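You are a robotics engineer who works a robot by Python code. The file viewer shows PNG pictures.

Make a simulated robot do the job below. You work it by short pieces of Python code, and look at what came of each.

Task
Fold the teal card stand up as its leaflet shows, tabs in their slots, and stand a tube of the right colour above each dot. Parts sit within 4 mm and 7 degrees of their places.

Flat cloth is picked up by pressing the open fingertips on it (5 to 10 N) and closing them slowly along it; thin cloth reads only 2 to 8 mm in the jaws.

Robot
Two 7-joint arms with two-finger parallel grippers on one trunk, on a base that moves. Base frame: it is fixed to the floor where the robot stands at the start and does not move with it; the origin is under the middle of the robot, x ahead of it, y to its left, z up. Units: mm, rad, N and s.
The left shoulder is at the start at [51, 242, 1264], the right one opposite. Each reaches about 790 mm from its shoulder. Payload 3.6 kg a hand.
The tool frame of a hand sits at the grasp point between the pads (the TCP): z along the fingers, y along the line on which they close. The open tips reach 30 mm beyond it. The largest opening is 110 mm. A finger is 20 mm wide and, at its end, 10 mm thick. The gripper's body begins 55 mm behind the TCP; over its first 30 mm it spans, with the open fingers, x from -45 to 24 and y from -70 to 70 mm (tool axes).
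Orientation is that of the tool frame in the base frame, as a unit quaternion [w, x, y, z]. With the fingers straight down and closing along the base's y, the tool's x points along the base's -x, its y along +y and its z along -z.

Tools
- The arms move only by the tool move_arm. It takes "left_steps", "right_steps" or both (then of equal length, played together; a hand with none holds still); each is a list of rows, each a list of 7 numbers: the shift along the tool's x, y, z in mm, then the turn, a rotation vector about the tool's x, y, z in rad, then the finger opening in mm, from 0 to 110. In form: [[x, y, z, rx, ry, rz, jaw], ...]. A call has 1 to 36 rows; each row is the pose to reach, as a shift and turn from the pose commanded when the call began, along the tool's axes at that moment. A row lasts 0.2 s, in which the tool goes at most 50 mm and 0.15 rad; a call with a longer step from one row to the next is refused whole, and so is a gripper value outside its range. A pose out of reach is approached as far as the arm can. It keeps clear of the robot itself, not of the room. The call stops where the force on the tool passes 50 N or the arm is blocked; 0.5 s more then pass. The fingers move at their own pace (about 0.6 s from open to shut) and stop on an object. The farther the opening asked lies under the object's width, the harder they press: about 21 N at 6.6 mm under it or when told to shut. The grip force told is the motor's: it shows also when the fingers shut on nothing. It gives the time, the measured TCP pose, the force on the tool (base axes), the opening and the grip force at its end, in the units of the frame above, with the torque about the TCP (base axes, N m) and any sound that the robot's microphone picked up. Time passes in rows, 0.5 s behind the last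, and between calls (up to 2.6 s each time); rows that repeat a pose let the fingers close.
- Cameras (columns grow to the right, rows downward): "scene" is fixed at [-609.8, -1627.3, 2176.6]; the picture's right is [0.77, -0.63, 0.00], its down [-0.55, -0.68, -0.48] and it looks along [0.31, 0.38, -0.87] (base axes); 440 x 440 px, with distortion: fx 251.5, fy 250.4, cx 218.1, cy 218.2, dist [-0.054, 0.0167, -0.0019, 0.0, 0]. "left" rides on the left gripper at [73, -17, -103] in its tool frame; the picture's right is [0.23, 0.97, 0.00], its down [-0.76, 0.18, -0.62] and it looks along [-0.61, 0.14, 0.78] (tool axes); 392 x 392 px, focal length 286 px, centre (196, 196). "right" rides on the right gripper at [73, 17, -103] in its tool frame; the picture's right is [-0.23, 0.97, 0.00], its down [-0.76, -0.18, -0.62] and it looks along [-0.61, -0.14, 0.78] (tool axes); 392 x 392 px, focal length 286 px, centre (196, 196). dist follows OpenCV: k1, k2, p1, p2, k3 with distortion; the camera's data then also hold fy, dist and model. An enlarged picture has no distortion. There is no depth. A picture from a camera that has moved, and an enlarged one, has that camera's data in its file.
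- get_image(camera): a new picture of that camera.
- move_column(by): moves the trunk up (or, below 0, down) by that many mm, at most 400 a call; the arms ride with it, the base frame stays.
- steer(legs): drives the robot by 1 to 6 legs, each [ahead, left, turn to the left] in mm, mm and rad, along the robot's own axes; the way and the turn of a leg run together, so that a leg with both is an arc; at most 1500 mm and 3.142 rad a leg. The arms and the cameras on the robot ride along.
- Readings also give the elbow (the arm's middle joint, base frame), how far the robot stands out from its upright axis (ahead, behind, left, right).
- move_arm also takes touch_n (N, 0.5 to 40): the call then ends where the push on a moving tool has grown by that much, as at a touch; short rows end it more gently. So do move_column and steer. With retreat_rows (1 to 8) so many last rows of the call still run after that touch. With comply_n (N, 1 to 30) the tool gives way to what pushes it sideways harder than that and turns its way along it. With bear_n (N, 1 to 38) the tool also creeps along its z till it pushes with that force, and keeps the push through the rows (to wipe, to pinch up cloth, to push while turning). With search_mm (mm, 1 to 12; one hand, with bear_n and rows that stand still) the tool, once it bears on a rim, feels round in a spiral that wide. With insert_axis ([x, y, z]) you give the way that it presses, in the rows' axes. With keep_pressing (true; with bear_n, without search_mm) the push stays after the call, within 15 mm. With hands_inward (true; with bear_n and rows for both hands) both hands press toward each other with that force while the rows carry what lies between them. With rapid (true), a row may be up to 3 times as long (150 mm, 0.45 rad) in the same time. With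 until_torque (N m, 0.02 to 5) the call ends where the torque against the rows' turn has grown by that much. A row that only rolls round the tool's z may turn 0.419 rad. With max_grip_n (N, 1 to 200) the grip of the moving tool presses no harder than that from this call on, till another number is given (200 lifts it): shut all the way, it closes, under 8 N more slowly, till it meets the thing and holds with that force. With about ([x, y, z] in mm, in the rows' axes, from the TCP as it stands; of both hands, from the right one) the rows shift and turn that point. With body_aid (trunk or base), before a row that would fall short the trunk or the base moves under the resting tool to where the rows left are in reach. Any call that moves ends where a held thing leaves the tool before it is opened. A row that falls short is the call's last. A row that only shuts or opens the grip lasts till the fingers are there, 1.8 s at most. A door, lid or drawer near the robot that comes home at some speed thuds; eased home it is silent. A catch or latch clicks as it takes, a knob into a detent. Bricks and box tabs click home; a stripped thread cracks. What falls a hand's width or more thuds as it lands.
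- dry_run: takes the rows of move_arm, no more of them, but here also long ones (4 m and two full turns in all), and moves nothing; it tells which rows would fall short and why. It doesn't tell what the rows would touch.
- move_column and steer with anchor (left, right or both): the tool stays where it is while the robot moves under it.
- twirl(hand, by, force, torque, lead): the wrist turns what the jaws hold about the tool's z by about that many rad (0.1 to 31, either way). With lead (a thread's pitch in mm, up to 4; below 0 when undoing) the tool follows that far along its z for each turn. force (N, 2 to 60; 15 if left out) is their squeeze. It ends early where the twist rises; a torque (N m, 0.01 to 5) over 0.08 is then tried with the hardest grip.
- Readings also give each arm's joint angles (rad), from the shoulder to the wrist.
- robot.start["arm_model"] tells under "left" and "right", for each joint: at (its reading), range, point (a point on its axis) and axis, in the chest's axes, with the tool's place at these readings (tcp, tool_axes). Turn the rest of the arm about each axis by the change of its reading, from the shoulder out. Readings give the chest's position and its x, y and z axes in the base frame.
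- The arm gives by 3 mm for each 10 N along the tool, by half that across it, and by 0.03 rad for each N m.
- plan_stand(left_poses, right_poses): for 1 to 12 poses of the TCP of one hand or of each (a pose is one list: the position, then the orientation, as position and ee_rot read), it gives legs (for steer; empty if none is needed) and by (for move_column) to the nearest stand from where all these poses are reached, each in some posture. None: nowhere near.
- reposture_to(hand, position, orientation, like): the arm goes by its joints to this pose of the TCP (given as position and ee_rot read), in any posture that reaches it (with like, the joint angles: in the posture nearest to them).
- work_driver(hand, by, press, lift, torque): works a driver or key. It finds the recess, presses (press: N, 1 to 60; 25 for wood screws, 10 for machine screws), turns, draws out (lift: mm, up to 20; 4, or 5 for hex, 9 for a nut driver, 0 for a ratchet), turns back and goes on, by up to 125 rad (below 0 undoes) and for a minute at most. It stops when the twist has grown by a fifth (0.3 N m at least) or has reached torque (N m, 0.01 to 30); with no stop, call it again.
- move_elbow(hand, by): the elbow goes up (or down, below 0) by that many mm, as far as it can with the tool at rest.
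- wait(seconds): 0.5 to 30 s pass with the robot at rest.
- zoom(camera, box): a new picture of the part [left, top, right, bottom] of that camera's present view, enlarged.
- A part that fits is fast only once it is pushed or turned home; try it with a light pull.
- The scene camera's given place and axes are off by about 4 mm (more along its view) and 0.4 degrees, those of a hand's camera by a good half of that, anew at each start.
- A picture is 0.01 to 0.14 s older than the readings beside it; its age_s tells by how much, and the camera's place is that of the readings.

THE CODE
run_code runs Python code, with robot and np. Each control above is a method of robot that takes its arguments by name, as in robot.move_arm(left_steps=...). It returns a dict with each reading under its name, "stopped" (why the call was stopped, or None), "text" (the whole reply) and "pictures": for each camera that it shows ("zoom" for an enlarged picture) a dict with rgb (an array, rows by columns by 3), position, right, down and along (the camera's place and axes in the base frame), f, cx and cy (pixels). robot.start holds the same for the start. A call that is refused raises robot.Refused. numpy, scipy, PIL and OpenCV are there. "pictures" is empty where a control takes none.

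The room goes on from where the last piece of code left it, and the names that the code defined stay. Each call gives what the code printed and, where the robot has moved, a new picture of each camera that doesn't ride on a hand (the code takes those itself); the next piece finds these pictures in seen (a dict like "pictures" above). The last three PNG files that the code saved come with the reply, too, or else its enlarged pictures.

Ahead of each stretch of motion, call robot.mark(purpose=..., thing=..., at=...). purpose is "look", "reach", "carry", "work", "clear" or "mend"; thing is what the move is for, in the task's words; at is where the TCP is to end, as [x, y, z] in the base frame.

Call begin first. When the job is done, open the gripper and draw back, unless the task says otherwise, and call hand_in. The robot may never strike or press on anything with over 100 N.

Request:
begin()

```text
The code runs in /workdir/runs/start0.
clock: 0.0
left_position: [410.3, -26.7, 1187.8]
left_ee_rot: [0.0, -0.001, 1.0, 0.0]
left_ft_force: [-0.1, -0.4, -0.3]
left_wrist_torque: [-0.01, -0.01, -0.06]
left_width: 109.9
left_grasp_force: 0.1
left_joint angles: [2.012, 0.138, -1.63, 1.587, -1.826, 1.892, -2.311]
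left_elbow: [343.8, 253.7, 1371.9]
right_position: [281.0, -382.6, 1151.2]
right_ee_rot: [0.0, -0.001, 1.0, 0.0]
right_ft_force: [-0.4, 0.3, -0.7]
right_wrist_torque: [0.01, -0.01, -0.01]
right_width: 110.0
right_grasp_force: 0.0
right_joint angles: [0.37, 2.117, -0.262, 2.37, -1.576, 1.482, -2.99]
right_elbow: [33.3, -517.1, 1421.8]
trunk travel left (down, up): [-379.0, 384.0]
robot x, y, heading: [-1.3, -0.7, 0.002]
stands out: [470.0, 270.0, 312.0, 591.0]
chest position: [30.9, 1.3, 1265.6]
chest axes: [[0.9963, 0.0, -0.0861], [0.0, 1.0, 0.0002], [0.0861, -0.0002, 0.9963]]
at 0 s; pictures: scene
```

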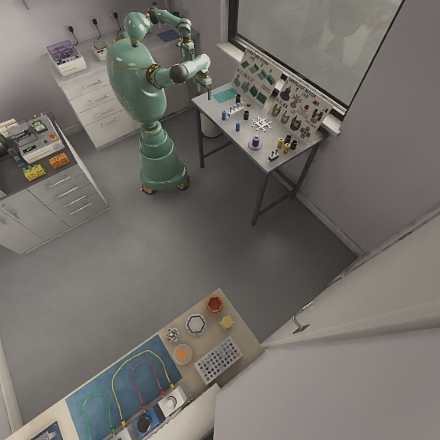

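```python
from PIL import Image
import json
print(robot.start.keys())
print(robot.start['arm_model'])
def sv(p,name,scale=1):
    im=Image.fromarray(np.asarray(p['rgb']).astype(np.uint8))
    if scale!=1: im=im.resize((int(im.width*scale),int(im.height*scale)),Image.LANCZOS)
    im.save(name)
z=robot.zoom(camera='scene',box=[190,40,340,190])
print(z['text']); print({k:v for k,v in z['pictures']['zoom'].items() if k!='rgb'}, z['pictures']['zoom']['rgb'].shape)
sv(z['pictures']['zoom'],'a.png',2)
l=robot.get_image(camera='left'); r=robot.get_image(camera='right')
sv(l['pictures']['left'],'b.png',2); sv(r['pictures']['right'],'c.png',2)
```

```text
dict_keys(['stopped', 'text', 'clock', 'left_position', 'left_ee_rot', 'left_ft_force', 'left_wrist_torque', 'left_width', 'left_grasp_force', 'left_joint angles', 'left_elbow', 'right_position', 'right_ee_rot', 'right_ft_force', 'right_wrist_torque', 'right_width', 'right_grasp_force', 'right_joint angles', 'right_elbow', 'trunk travel left (down, up)', 'robot x, y, heading', 'stands out', 'chest position', 'chest axes', 'pictures', 'arm_model'])
{'left': {'at': [2.01167, 0.13788, -1.62944, 1.58703, -1.82561, 1.89229, -2.30994], 'range': [[-1.15192, 2.96706], [-0.40143, 2.56563], [-2.56563, 2.56563], [0.03491, 2.51327], [-2.86234, 2.86234], [-2.86234, 2.86234], [-3.00197, 3.00197]], 'point': [[19.5, 173.9, 0.2], [19.5, 242.0, 0.2], [103.3, 254.8, 39.8], [303.3, 256.0, 132.3], [341.9, 168.2, 144.5], [368.2, -25.8, 144.3], [372.9, -25.8, 89.5]], 'axis': [[0.0, -1.0, 0.0002], [-0.427, 0.0002, 0.9042], [-0.8957, -0.1375, -0.423], [0.419, 0.0579, -0.9061], [-0.1345, 0.9909, 0.0011], [0.5937, 0.5847, 0.5528], [-0.0858, 0.0006, 0.9963]], 'slides': [False, False, False, False, False, False, False], 'tcp': [384.5, -25.9, -45.0], 'tool_axes':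 [[-0.9963, -0.0017, -0.0858], [-0.0017, 1.0, -0.0007], [0.0858, -0.0006, -0.9963]]}, 'right': {'at': [0.37001, 2.11656, -0.26128, 2.37086, -1.5769, 1.48213, -2.99062], 'range': [[-1.15192, 2.96706], [-0.40143, 2.56563], [-2.56563, 2.56563], [0.03491, 2.51327], [-2.86234, 2.86234], [-2.86234, 2.86234], [-3.00197, 3.00197]], 'point': [[19.5, -173.4, 0.3], [19.5, -241.5, 0.3], [1.9, -321.5, 45.6], [-10.6, -512.0, 155.5], [81.5, -484.3, 145.6], [241.7, -382.5, 97.2], [246.4, -382.5, 42.4]], 'axis': [[0.0, -1.0, 0.0002], [-0.9322, -0.0001, -0.362], [-0.1879, -0.8546, 0.4841], [-0.058, 0.5017, 0.8631], [0.8179, 0.5197, -0.247], [-0.0863, 0.8561, -0.5095], [0.0862, 0.0, -0.9963]], 'slides': [False, False, False, False, False, False, False], 'tcp': [258.1, -382.5, -92.1], 'tool_axes': [[-0.9963, 0.0004, -0.0862], [0.0004, 1.0, 0.0], [0.0862, 0.0, -0.9963]]}}
2.83 times; it has an f, cx and cy of its own
{'position': array([ -609.8, -1627.3,  2176.6]), 'right': array([ 0.7732, -0.6341,  0.    ]), 'down': array([-0.5546, -0.6762, -0.485 ]), 'along': array([ 0.3076,  0.375 , -0.8745]), 'f': 711.0, 'cx': 82.9, 'cy': 520.0, 'age_s': 0.097} (440, 440, 3)
at 0 s; pictures: a.png, b.png, c.png
```

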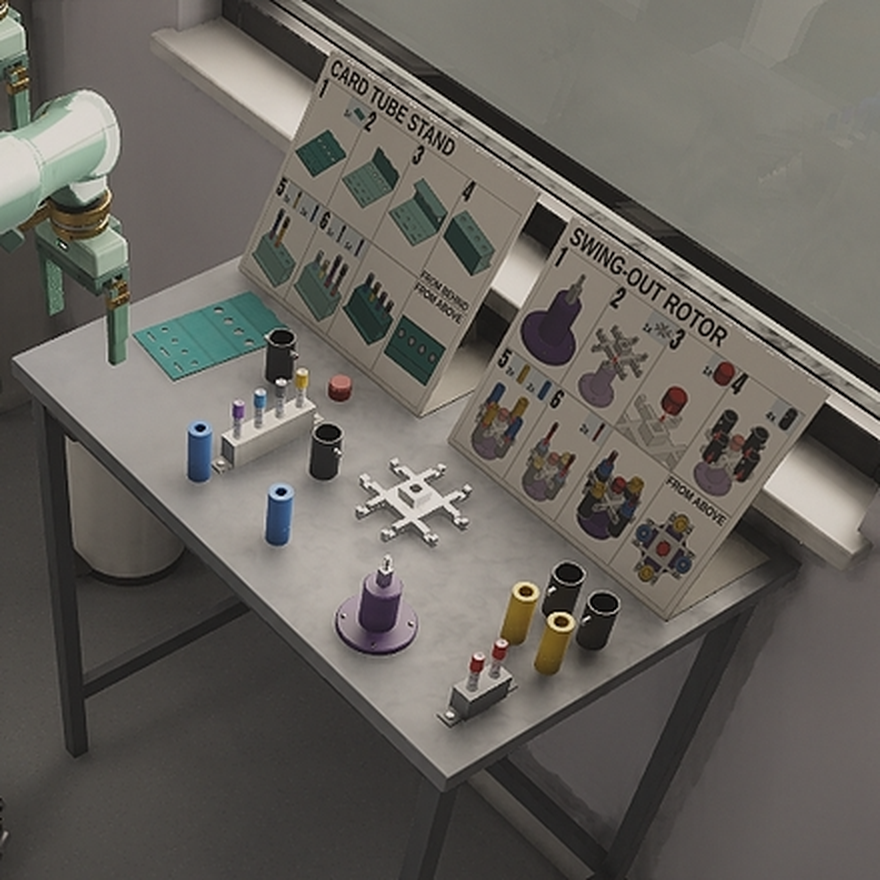

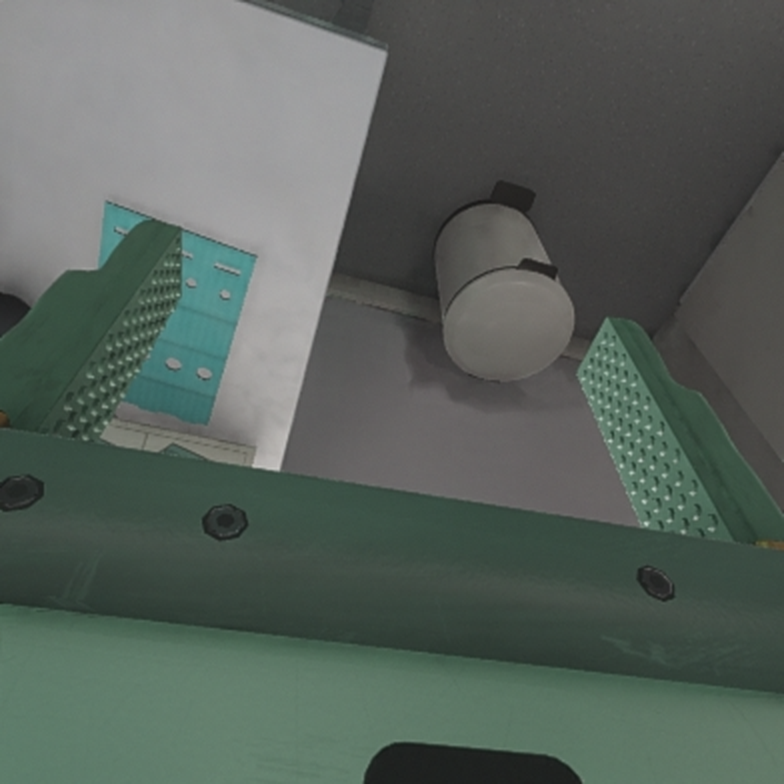

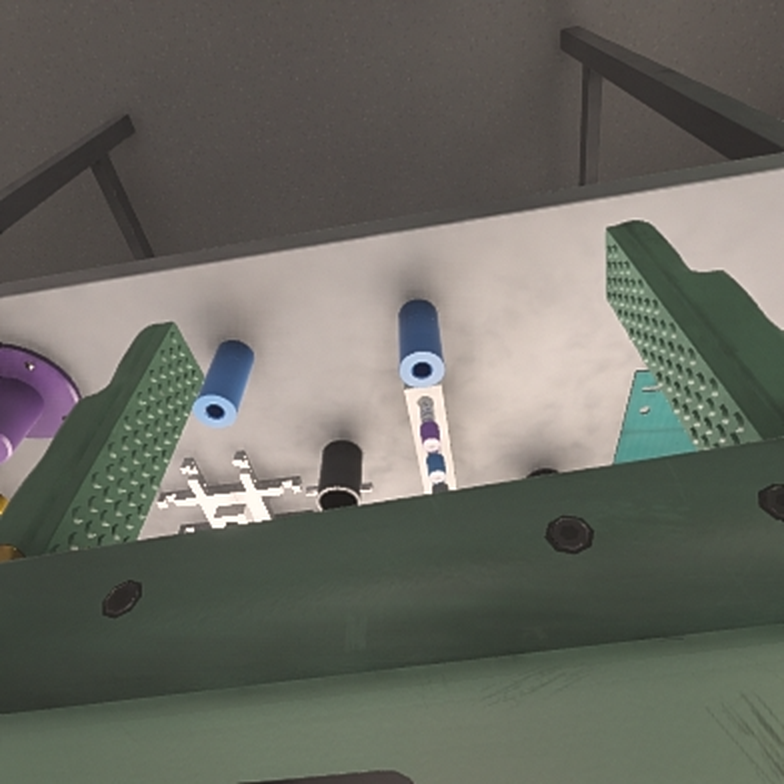

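```python
def zm(cam,box,name,scale=2):
    z=robot.zoom(camera=cam,box=box); p=z['pictures']['zoom']; sv(p,name,scale); print(z['text']); return p
p1=zm('scene',[228,45,288,105],'a.png')
p2=zm('scene',[208,80,248,120],'b.png')
p3=zm('scene',[232,52,262,82],'c.png')
```

```text
6.96 times; it has an f, cx and cy of its own
10.64 times; it has an f, cx and cy of its own
13.89 times; it has an f, cx and cy of its own
at 0 s; pictures: a.png, b.png, c.png
```

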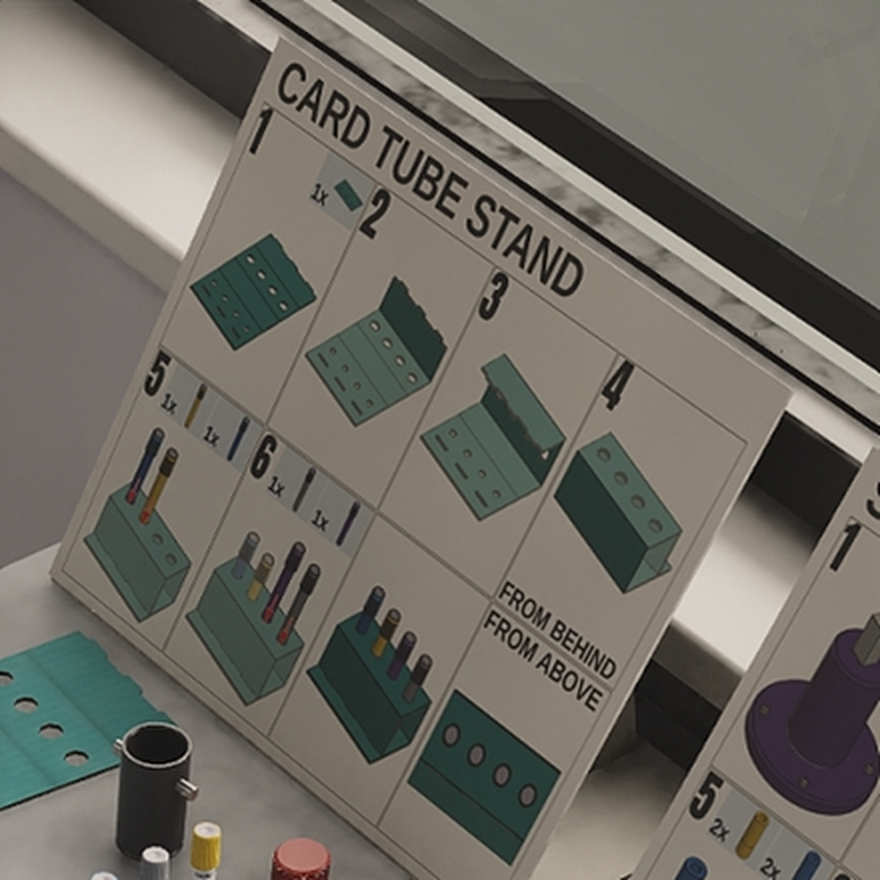

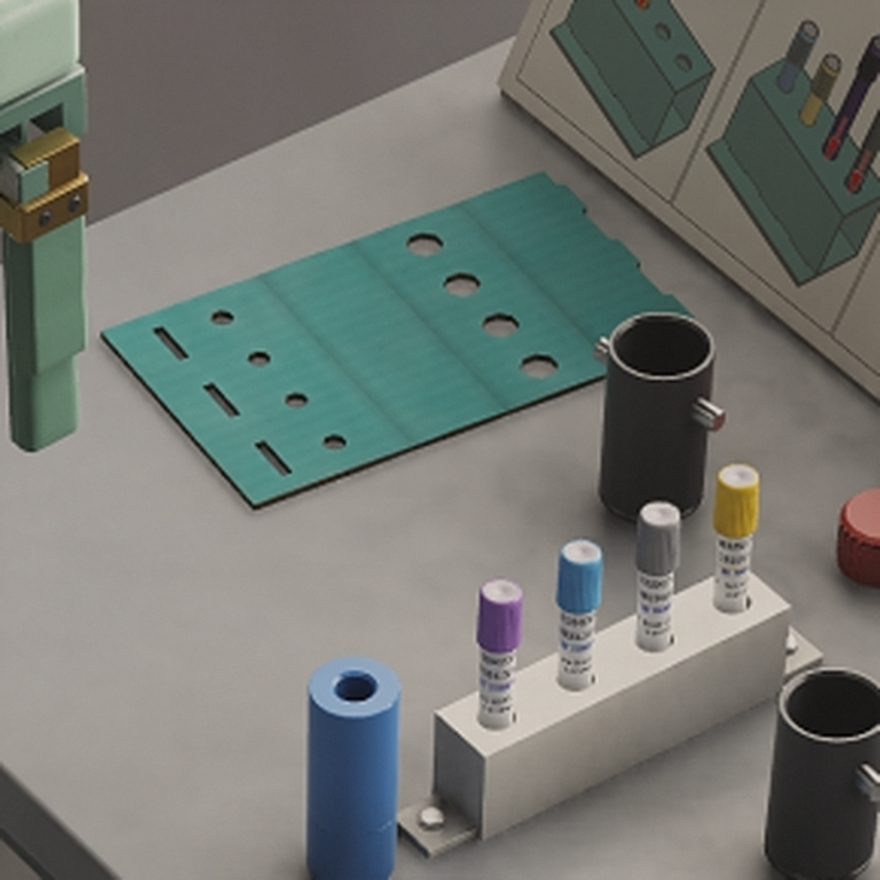

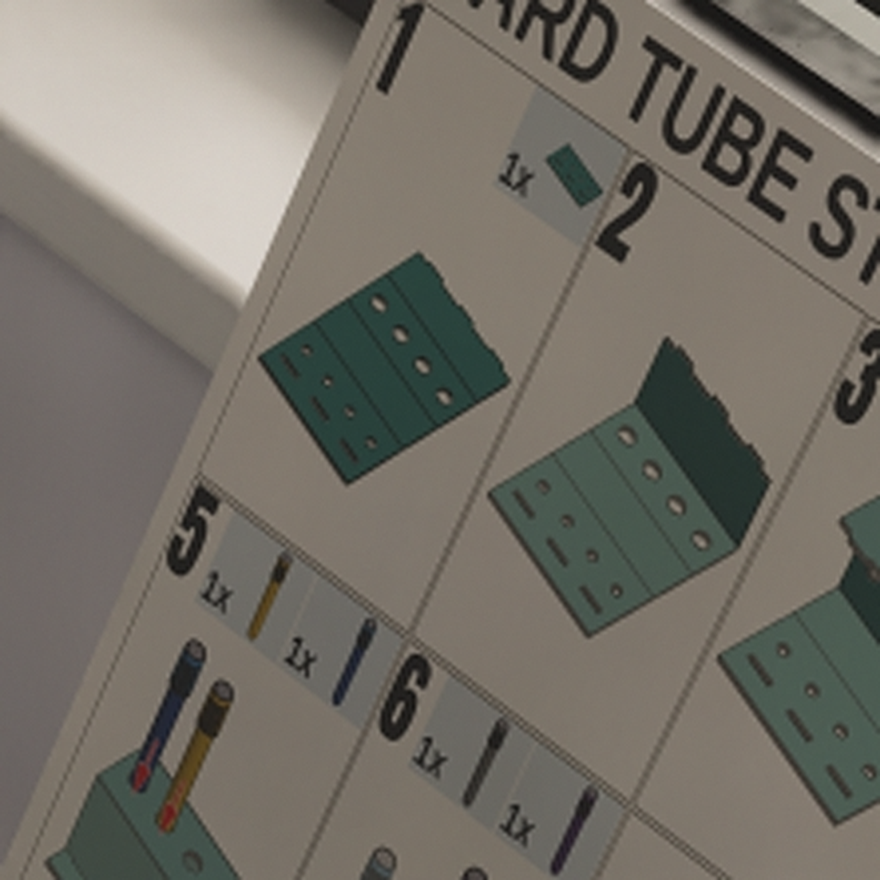

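```python
import cv2
def boost(name,g=1.6):
    im=np.asarray(Image.open(name)).astype(float); im=np.clip(im*g,0,255); Image.fromarray(im.astype(np.uint8)).save(name)
pa=zm('scene',[250,62,280,92],'a.png'); boost('a.png')
pb=zm('scene',[230,68,260,98],'b.png'); boost('b.png')
pc=zm('scene',[243,80,273,110],'c.png'); boost('c.png')
```

```text
13.93 times; it has an f, cx and cy of its own
14.00 times; it has an f, cx and cy of its own
14.04 times; it has an f, cx and cy of its own
at 0 s; pictures: a.png, b.png, c.png
```

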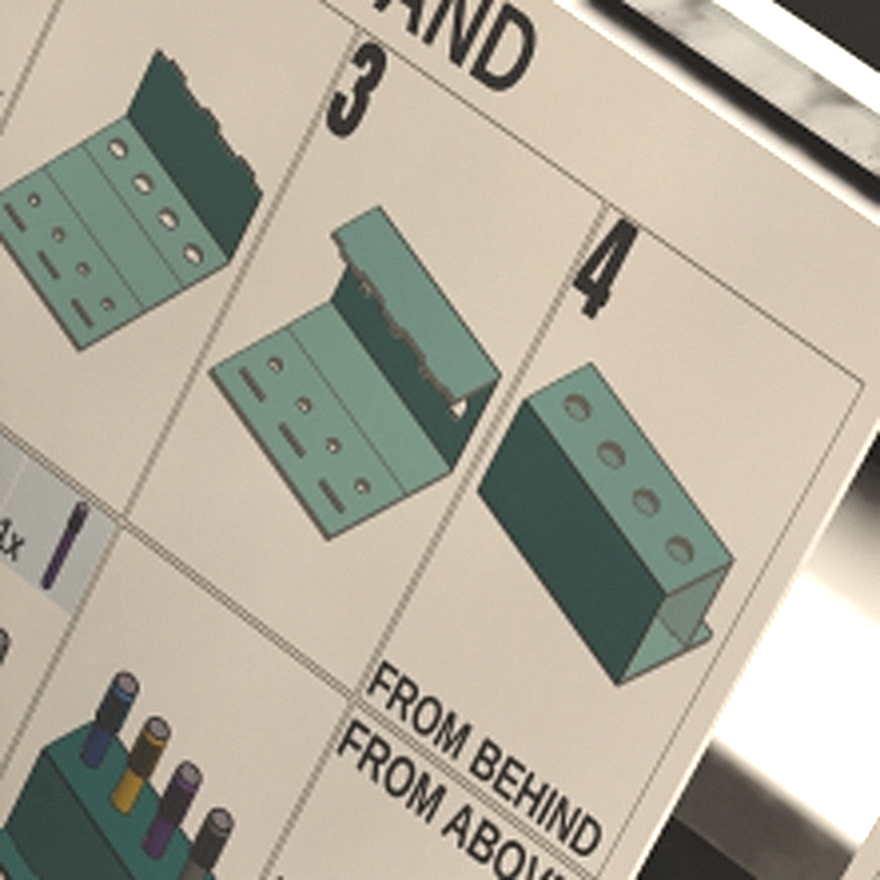

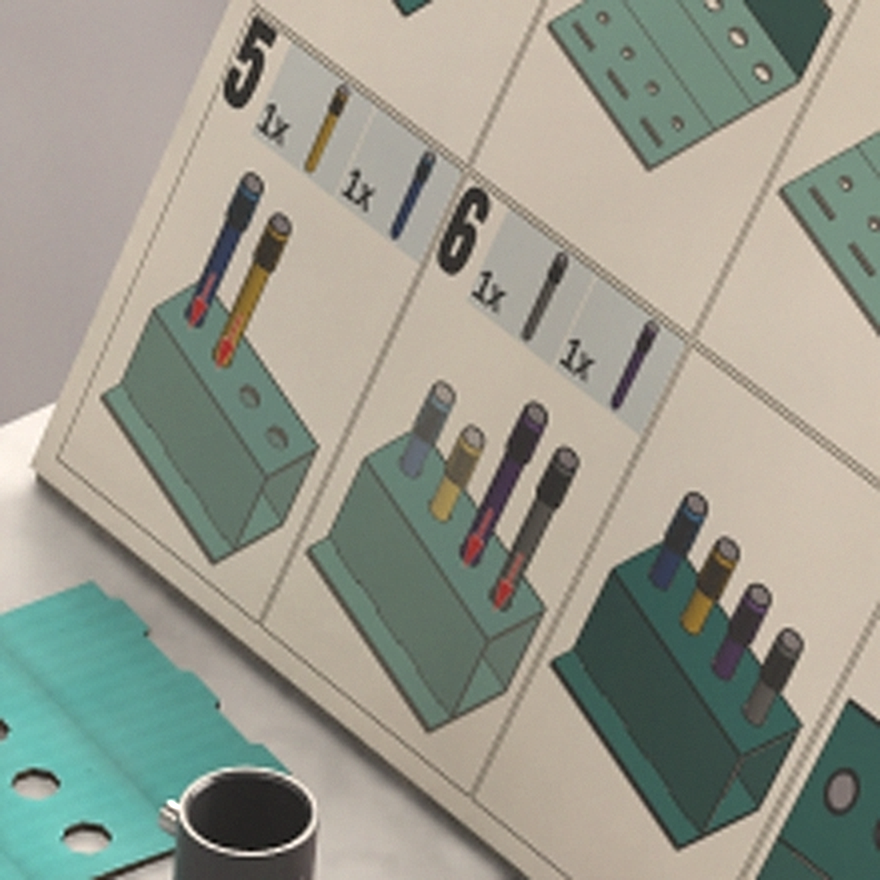

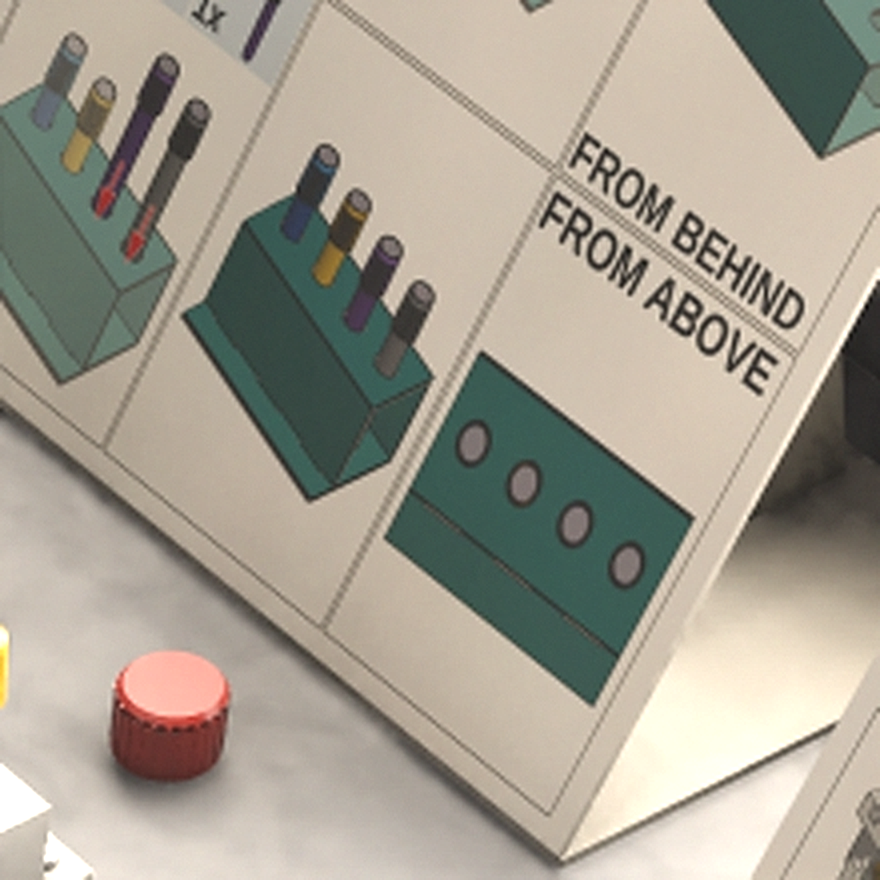

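```python
def ray(p,u,v):
    d=np.array(p['along'])+np.array(p['right'])*(u-p['cx'])/p['f']+np.array(p['down'])*(v-p['cy'])/p['f']
    return np.array(p['position'],float),d/np.linalg.norm(d)
def onz(p,u,v,z):
    o,d=ray(p,u,v); return o+d*(z-o[2])/d[2]
def proj(p,X):
    X=np.array(X,float)-np.array(p['position']); w=X@np.array(p['along'])
    return np.stack([p['cx']+p['f']*(X@np.array(p['right']))/w, p['cy']+p['f']*(X@np.array(p['down']))/w],-1)
def tri(obs):
    A=np.zeros((3,3));b=np.zeros(3)
    for p,u,v in obs:
        o,d=ray(p,u,v);M=np.eye(3)-np.outer(d,d);A+=M;b+=M@o
    X=np.linalg.solve(A,b)
    return X,[float(np.linalg.norm(np.cross(X-ray(p,u,v)[0],ray(p,u,v)[1]))) for p,u,v in obs]
L0=zm('left',[30,90,160,220],'a.png')
R0=zm('right',[280,160,370,250],'b.png')
S0=zm('scene',[209,78,245,114],'c.png')
for p in (L0,R0,S0): print({k:v for k,v in p.items() if k!='rgb'},p['rgb'].shape)
Lf=l['pictures']['left'];Rf=r['pictures']['right']
```

```text
3.02 times; it has an f, cx and cy of its own
4.36 times; it has an f, cx and cy of its own
11.82 times; it has an f, cx and cy of its own
{'position': array([ 338.1,  -42.9, 1291.3]), 'right': array([-2.299e-01,  9.732e-01,  1.000e-04]), 'down': array([0.7615, 0.1798, 0.6226]), 'along': array([ 0.6059,  0.1432, -0.7825]), 'f': 863.1, 'cx': 500.6, 'cy': 319.6, 'age_s': 0.092} (392, 392, 3)
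{'position': array([ 207.8, -366.6, 1254. ]), 'right': array([ 0.2277,  0.9738, -0.    ]), 'down': array([ 0.7619, -0.1783,  0.6226]), 'along': array([ 0.6062, -0.1418, -0.7825]), 'f': 1246.6, 'cx': -365.9, 'cy': 156.8, 'age_s': 0.106} (392, 392, 3)
{'position': array([ -609.8, -1627.3,  2176.6]), 'right': array([ 0.7732, -0.6341,  0.    ]), 'down': array([-0.5546, -0.6762, -0.485 ]), 'along': array([ 0.3076,  0.375 , -0.8745]), 'f': 2971.5, 'cx': 113.2, 'cy': 1685.1, 'age_s': 0.097} (440, 440, 3)
at 0 s; pictures: a.png, b.png, c.png
```

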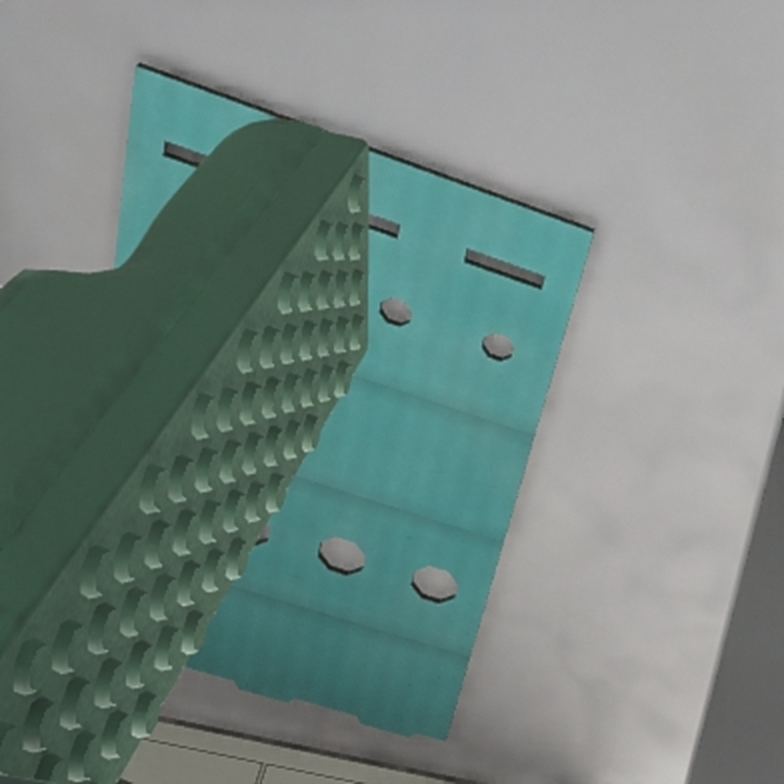

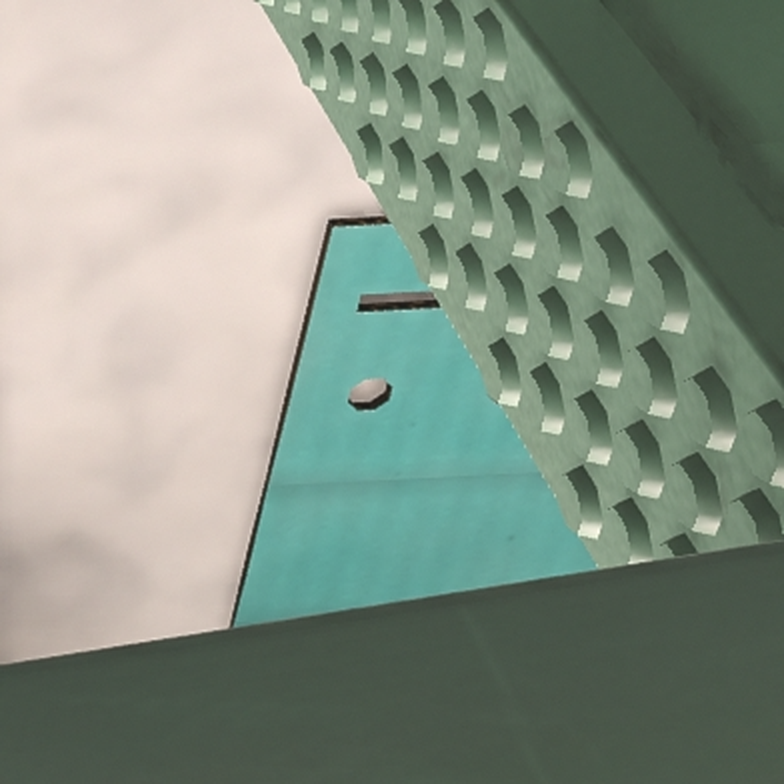

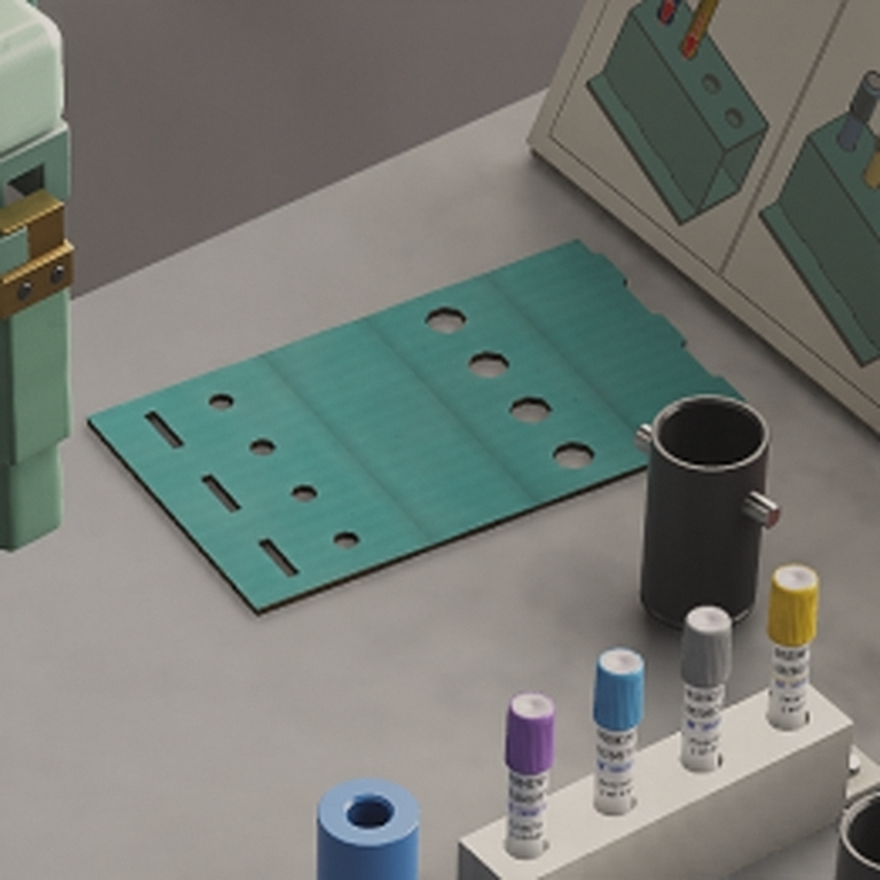

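```python
np.set_printoptions(precision=1,suppress=True)
h=lambda p,u,v:(p,u/2,v/2)
print('front right',tri([h(L0,137,68),h(R0,331,226),h(S0,259,608)]))
print('front right LR',tri([h(L0,137,68),h(R0,331,226)]))
print('front left',tri([h(L0,594,233),h(S0,87,420)]))
print('rear left',tri([h(L0,447,741),h(S0,578,239)]))
print('hole1',tri([h(L0,434,584),h(S0,446,319)]))
print('hole2',tri([h(L0,342,555),h(S0,489,363)]))
print('sh1',tri([h(L0,498,347),h(S0,221,401)]))
print('sh4',tri([h(R0,370,394),h(S0,346,539)]))
```

```text
front right (array([ 551.2, -225.1,  847.8]), [2.5398346878219096, 1.391059113796528, 3.8800123586816326])
front right LR (array([ 549.8, -224.8,  846.5]), [0.627282105279832, 0.6272821052798642])
front left (array([ 571.7, -105.5,  846.5]), [3.0448700931292403, 3.0448700931293424])
rear left (array([ 774.1, -138.1,  846.2]), [2.531621213596702, 2.531621213596535])
hole1 (array([ 705.3, -144.5,  847.5]), [2.9937446216899226, 2.993744621690022])
hole2 (array([ 700.6, -173.3,  847.5]), [3.2229117106654552, 3.2229117106654153])
sh1 (array([ 613.4, -129.2,  847.9]), [3.1687380763644017, 3.168738076364499])
sh4 (array([ 600.8, -215.1,  847.3]), [2.0805956213011116, 2.0805956213012475])
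at 0 s; pictures: none, as the robot has not moved
```

```python
from PIL import ImageDraw
def ortho(p,z,xr,yr,s=4,grid=10,name=None,g=1.0):
    # top view: image up = +x, image left = +y
    xs=np.arange(xr[1],xr[0],-1/s); ys=np.arange(yr[1],yr[0],-1/s)
    X,Y=np.meshgrid(xs,ys,indexing='ij')
    uv=proj(p,np.stack([X,Y,np.full_like(X,z)],-1)).astype(np.float32)
    im=cv2.remap(np.asarray(p['rgb']).astype(np.uint8),uv[...,0]-0.5,uv[...,1]-0.5,cv2.INTER_CUBIC)
    im=np.clip(im*g,0,255).astype(np.uint8)
    I=Image.fromarray(im);d=ImageDraw.Draw(I,'RGBA')
    if grid:
        for x in range(int(np.ceil(xr[0]/grid))*grid,int(xr[1])+1,grid):
            v=(xr[1]-x)*s; d.line([(0,v),(I.width,v)],fill=(255,255,0,60)); d.text((2,v),str(x),fill=(255,0,0,255))
        for y in range(int(np.ceil(yr[0]/grid))*grid,int(yr[1])+1,grid):
            u=(yr[1]-y)*s; d.line([(u,0),(u,I.height)],fill=(255,255,0,60)); d.text((u,2),str(y),fill=(255,0,0,255))
    if name: I.save(name)
    return I
ortho(L0,847,(530,800),(-290,-80),s=4,grid=20,name='a.png')
ortho(S0,847,(530,800),(-290,-80),s=4,grid=20,name='b.png')
Sw=robot.zoom(camera='scene',box=[190,70,270,150])['pictures']['zoom']
ortho(Sw,845,(350,950),(-600,0),s=1.6,grid=50,name='c.png')
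for n,(u,v) in dict(FR=(137,68),FL=(594,233),c1L=(534,436),c2L=(503,543),c3L=(469,659),RL=(447,741),tabA=(428,742),tabB=(364,728),slotLa=(466,249),slotLb=(546,274),slotLc=(543,289),slotLd=(464,263),sh1=(498,347),sh2=(396,311),h1=(434,584),h2=(342,555)).items():
    print(n,onz(L0,u/2,v/2,847))
```

```text
FR [ 548.9 -224.3  847. ]
FL [ 568.1 -104.4  847. ]
c1L [ 638.4 -116.3  847. ]
c2L [ 680.5 -123.2  847. ]
c3L [ 730.9 -131.6  847. ]
RL [ 769.8 -137.4  847. ]
tabA [ 771.8 -143.8  847. ]
tabB [ 770.2 -165.3  847. ]
slotLa [ 581.1 -138.8  847. ]
slotLb [ 583.7 -116.5  847. ]
slotLc [ 588.6 -117.   847. ]
slotLd [ 585.6 -139.1  847. ]
sh1 [ 610.3 -128.4  847. ]
sh2 [ 605.3 -157.4  847. ]
h1 [ 701.9 -143.9  847. ]
h2 [ 696.9 -172.6  847. ]
at 0 s; pictures: a.png, b.png, c.png
```

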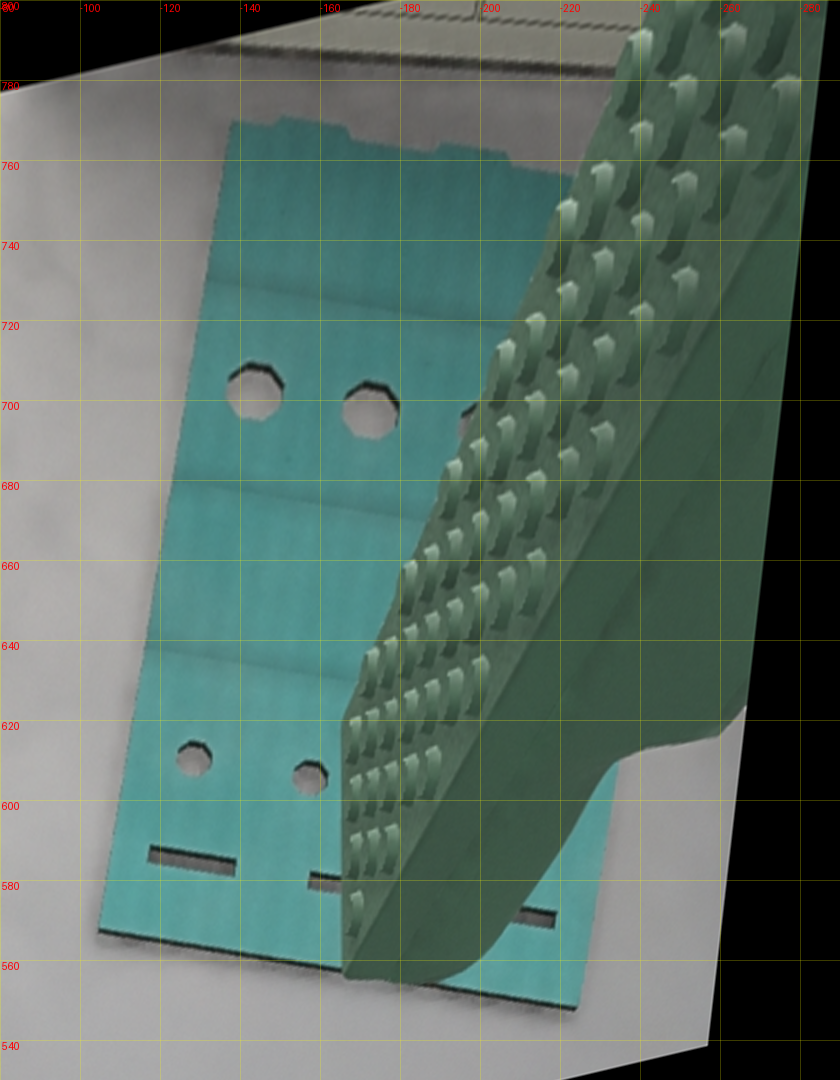

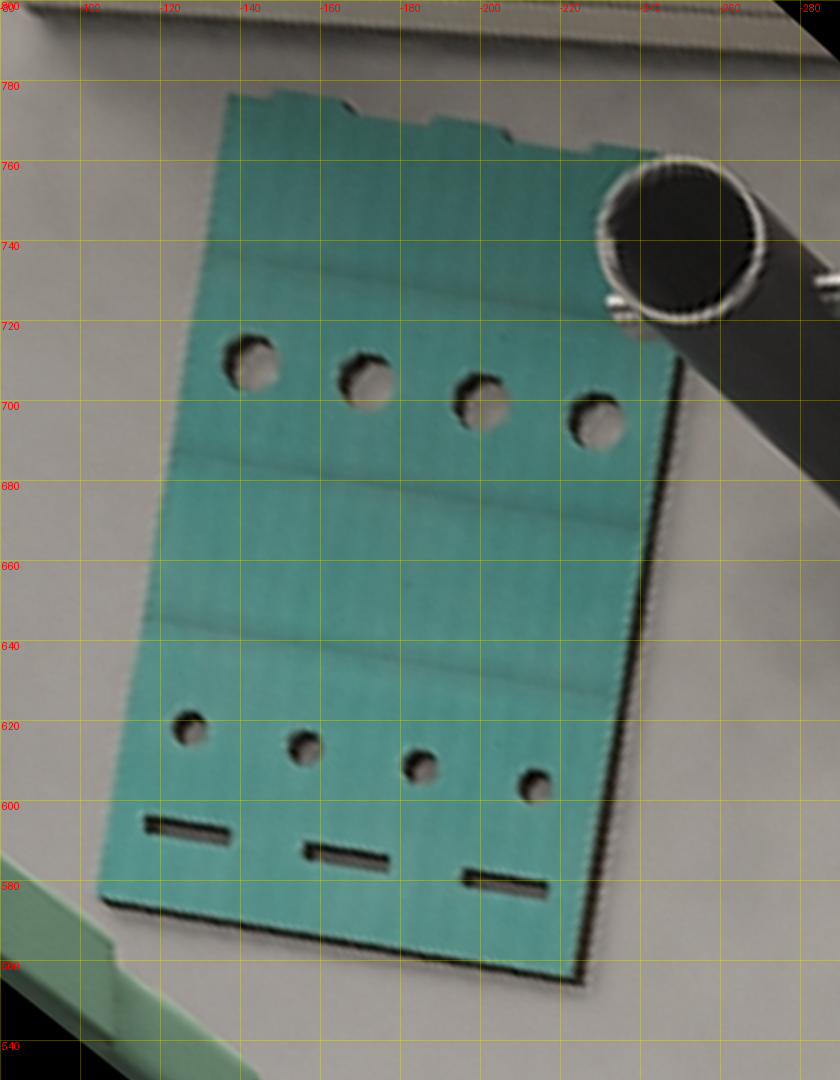

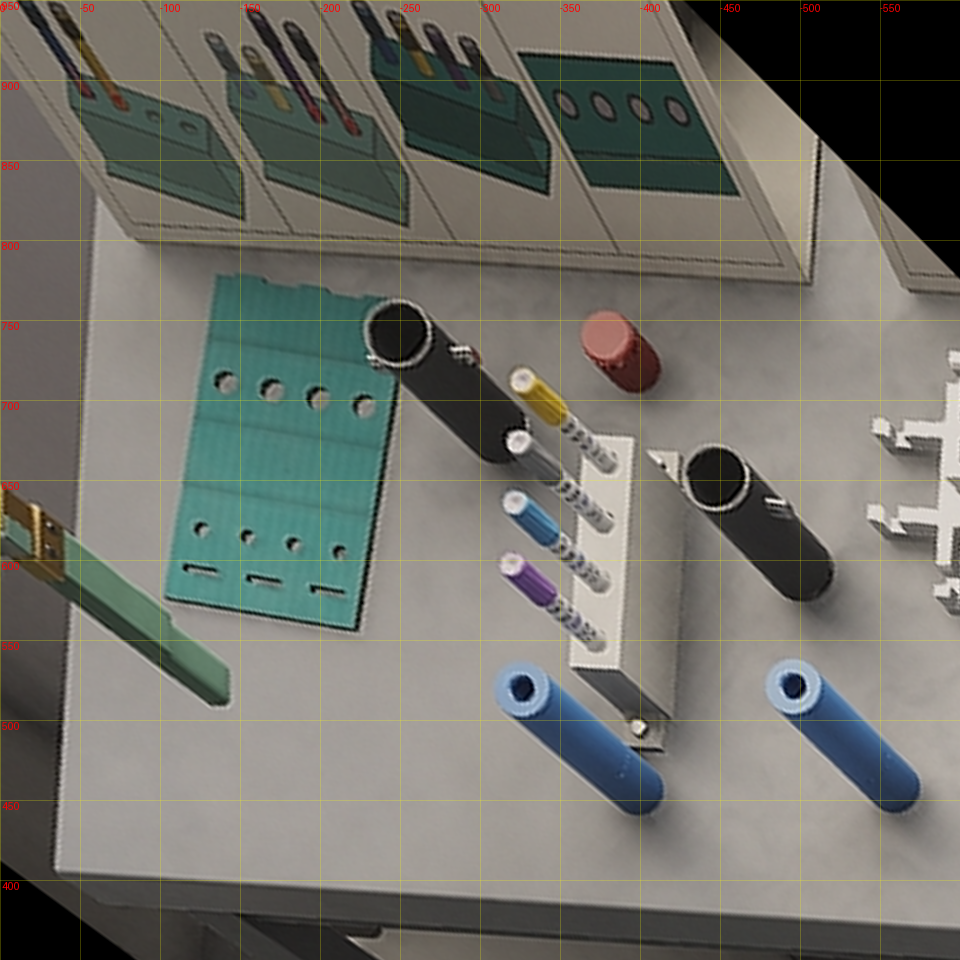

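```python
pa=zm('scene',[100,0,300,200],'a.png')
pb=zm('scene',[165,45,225,105],'b.png')
pc=zm('scene',[150,0,220,70],'c.png')
for u,v in [(387,50),(330,280),(281,468),(245,2)]:
    print(onz(Lf,u/2,v/2,844.5))
for u,v in [(0,297),(400,229),(783,166)]:
    print(onz(Rf,u/2,v/2,844.5))
```

```text
2.11 times; it has an f, cx and cy of its own
6.99 times; it has an f, cx and cy of its own
5.87 times; it has an f, cx and cy of its own
[397.3 -32.3 844.5]
[576.1 -41.6 844.5]
[817.9 -56.7 844.5]
[ 392.2 -127.8  844.5]
[ 357.5 -726.8  844.5]
[ 375.2 -399.6  844.5]
[ 391.3 -130.1  844.5]
at 0 s; pictures: a.png, b.png, c.png
```

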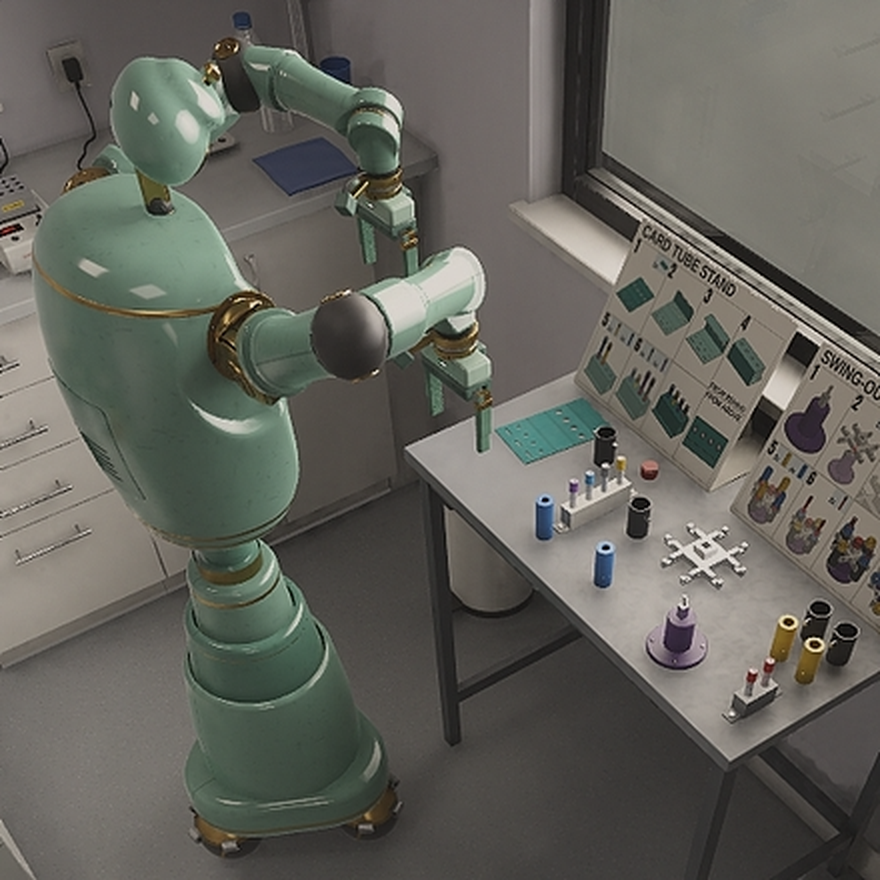

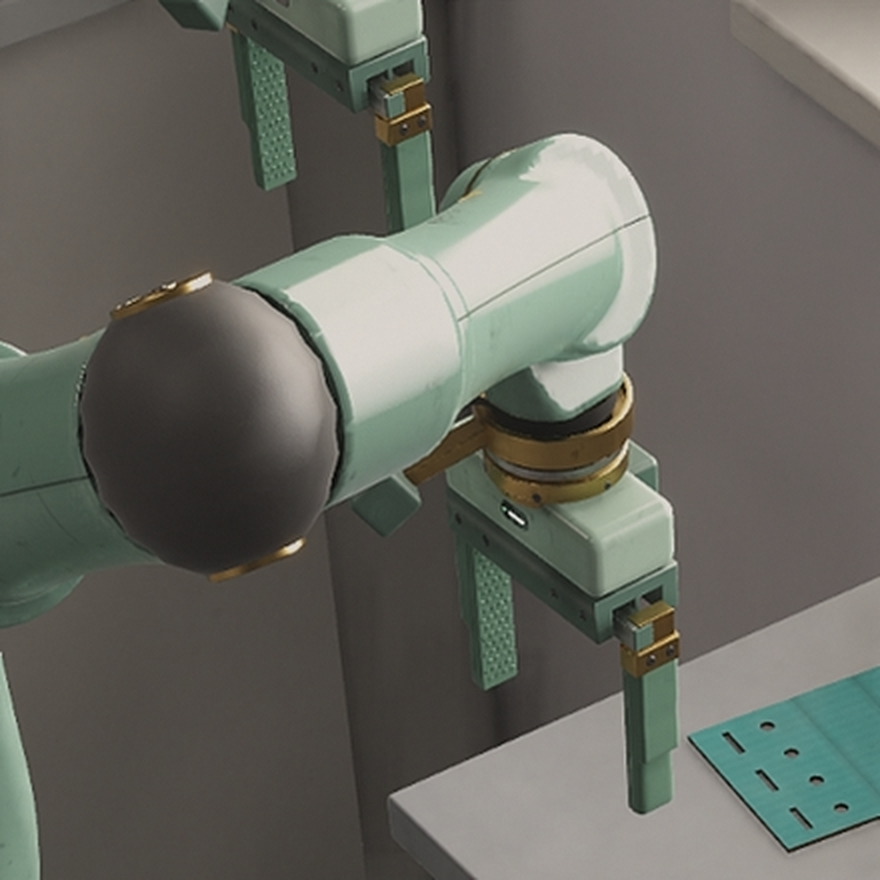

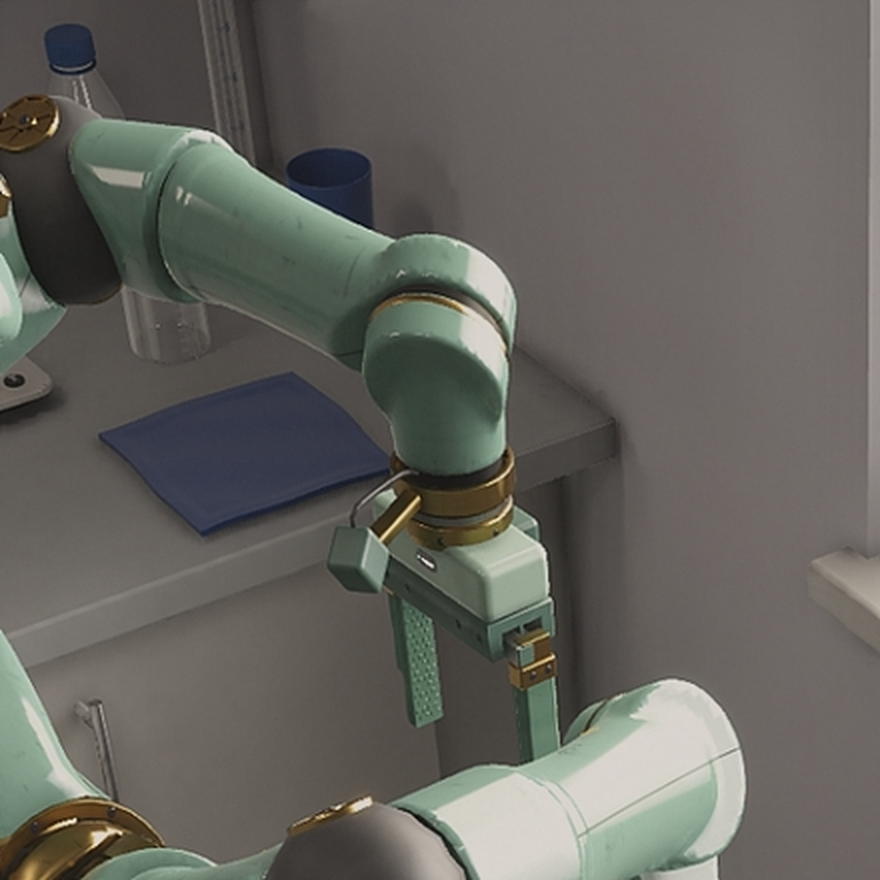

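```python
from scipy.spatial.transform import Rotation as Rot, Slerp
from scipy.optimize import least_squares
def q2R(q): return Rot.from_quat([q[1],q[2],q[3],q[0]]).as_matrix()
def R2q(R):
    q=Rot.from_matrix(R).as_quat(); return [q[3],q[0],q[1],q[2]]
st=robot.start
for hand,p,pts in (('left',Lf,[(183,227,-55),(182,296,-55),(608,319,55),(578,374,55)]),('right',Rf,[(175,323,-55),(204,374,-55),(607,228,55),(606,296,55)])):
    R=q2R(st[hand+'_ee_rot']);t=np.array(st[hand+'_position'])
    for u,v,y in pts:
        o,d=ray(p,u/2,v/2);o=R.T@(o-t);d=R.T@d
        print(hand,o+d*(y-o[1])/d[1])
AM=st['arm_model']
def fk(hand,q,allpts=False):
    m=AM[hand];R=np.eye(3);t=np.zeros(3);P=[]
    for i in range(7):
        a=np.array(m['axis'][i]);a=a/np.linalg.norm(a);p=np.array(m['point'][i])
        P.append(R@p+t)
        Ri=Rot.from_rotvec(a*(q[i]-m['at'][i])).as_matrix()
        t=R@(p-Ri@p)+t;R=R@Ri
    T=R@np.array(m['tcp'])+t;RR=R@np.array(m['tool_axes']).T
    return (T,RR,P) if allpts else (T,RR)
def chest(s): return np.array(s['chest position']),np.array(s['chest axes']).T
cp,cR=chest(st)
for hd in ('left','right'):
    T,R=fk(hd,st[hd+'_joint angles']);print(cR@T+cp,np.round(cR@R,2).tolist())
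    T,R,P=fk(hd,np.zeros(7),True);print(T,np.round(R,2).tolist(),np.array(P))
```

```text
left [  3.2 -55.   37.9]
left [-17.1 -55.   37.4]
left [10.5 55.  22.3]
left [-7.5 55.  22.4]
right [ 11.2 -55.   21.6]
right [ -5.7 -55.   22.1]
right [ 6.  55.  33.4]
right [-14.1  55.   34.5]
[ 410.3  -24.5 1187.6] [[-1.0, -0.0, 0.0], [-0.0, 1.0, -0.0], [-0.0, -0.0, -1.0]]
[  19.8  241.6 -789.8] [[-1.0, 0.0, 0.0], [0.0, 1.0, -0.0], [-0.0, -0.0, -1.0]] [[  19.5  173.9    0.2]
 [  19.5  242.     0.2]
 [  19.6  241.9  -93.4]
 [  48.8  241.8 -311.8]
 [  19.7  241.7 -404. ]
 [  19.7  241.7 -599.8]
 [  19.8  241.7 -654.8]]
[ 280.1 -381.4 1151.5] [[-1.0, 0.0, -0.0], [0.0, 1.0, 0.0], [0.0, 0.0, -1.0]]
[  19.8 -241.8 -789.7] [[-1.0, -0.0, 0.0], [-0.0, 1.0, -0.0], [-0.0, -0.0, -1.0]] [[  19.5 -173.4    0.3]
 [  19.5 -241.5    0.3]
 [  19.5 -241.5  -93.3]
 [  48.7 -241.6 -311.6]
 [  19.5 -241.6 -403.8]
 [  19.6 -241.7 -599.7]
 [  19.7 -241.7 -654.7]]
at 0 s; pictures: none, as the robot has not moved
```

```python
def Z(cam,box): return robot.zoom(camera=cam,box=[int(b) for b in box])['pictures']['zoom']
FL1=Z('left',[10,95,130,215]);FL2=Z('left',[270,145,390,265]);FR1=Z('right',[0,145,120,265]);FR2=Z('right',[272,95,392,215])
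def overlay(p,segs,scale=2,g=1.0,col=(255,0,0,200),pts=None):
    im=np.clip(np.asarray(p['rgb']).astype(float)*g,0,255).astype(np.uint8)
    I=Image.fromarray(im);I=I.resize((int(I.width*scale),int(I.height*scale)),Image.LANCZOS);d=ImageDraw.Draw(I,'RGBA')
    for s in segs:
        uv=proj(p,np.array(s))*scale; d.line([tuple(x) for x in uv],fill=col,width=1)
    if pts is not None:
        for x in proj(p,np.array(pts))*scale: d.ellipse([x[0]-2,x[1]-2,x[0]+2,x[1]+2],outline=(255,255,0,255))
    return I
def padsegs(s,hand):
    R=q2R(s[hand+'_ee_rot']);t=np.array(s[hand+'_position']);w=s[hand+'_width']/2
    return [np.array([[10,y,-50],[10,y,30],[-10,y,30],[-10,y,-50]])@R.T+t for y in (-w,w)]
def hcat(ims,name):
    W=sum(i.width for i in ims);H=max(i.height for i in ims);O=Image.new('RGB',(W,H));x=0
    for i in ims:O.paste(i,(x,0));x+=i.width
    O.save(name)
hcat([overlay(FL1,padsegs(st,'left'),g=1.4),overlay(FL2,padsegs(st,'left'),g=1.4)],'a.png')
hcat([overlay(FR1,padsegs(st,'right'),g=1.1),overlay(FR2,padsegs(st,'right'),g=1.1)],'b.png')
```

```text
at 0 s; pictures: a.png, b.png
```

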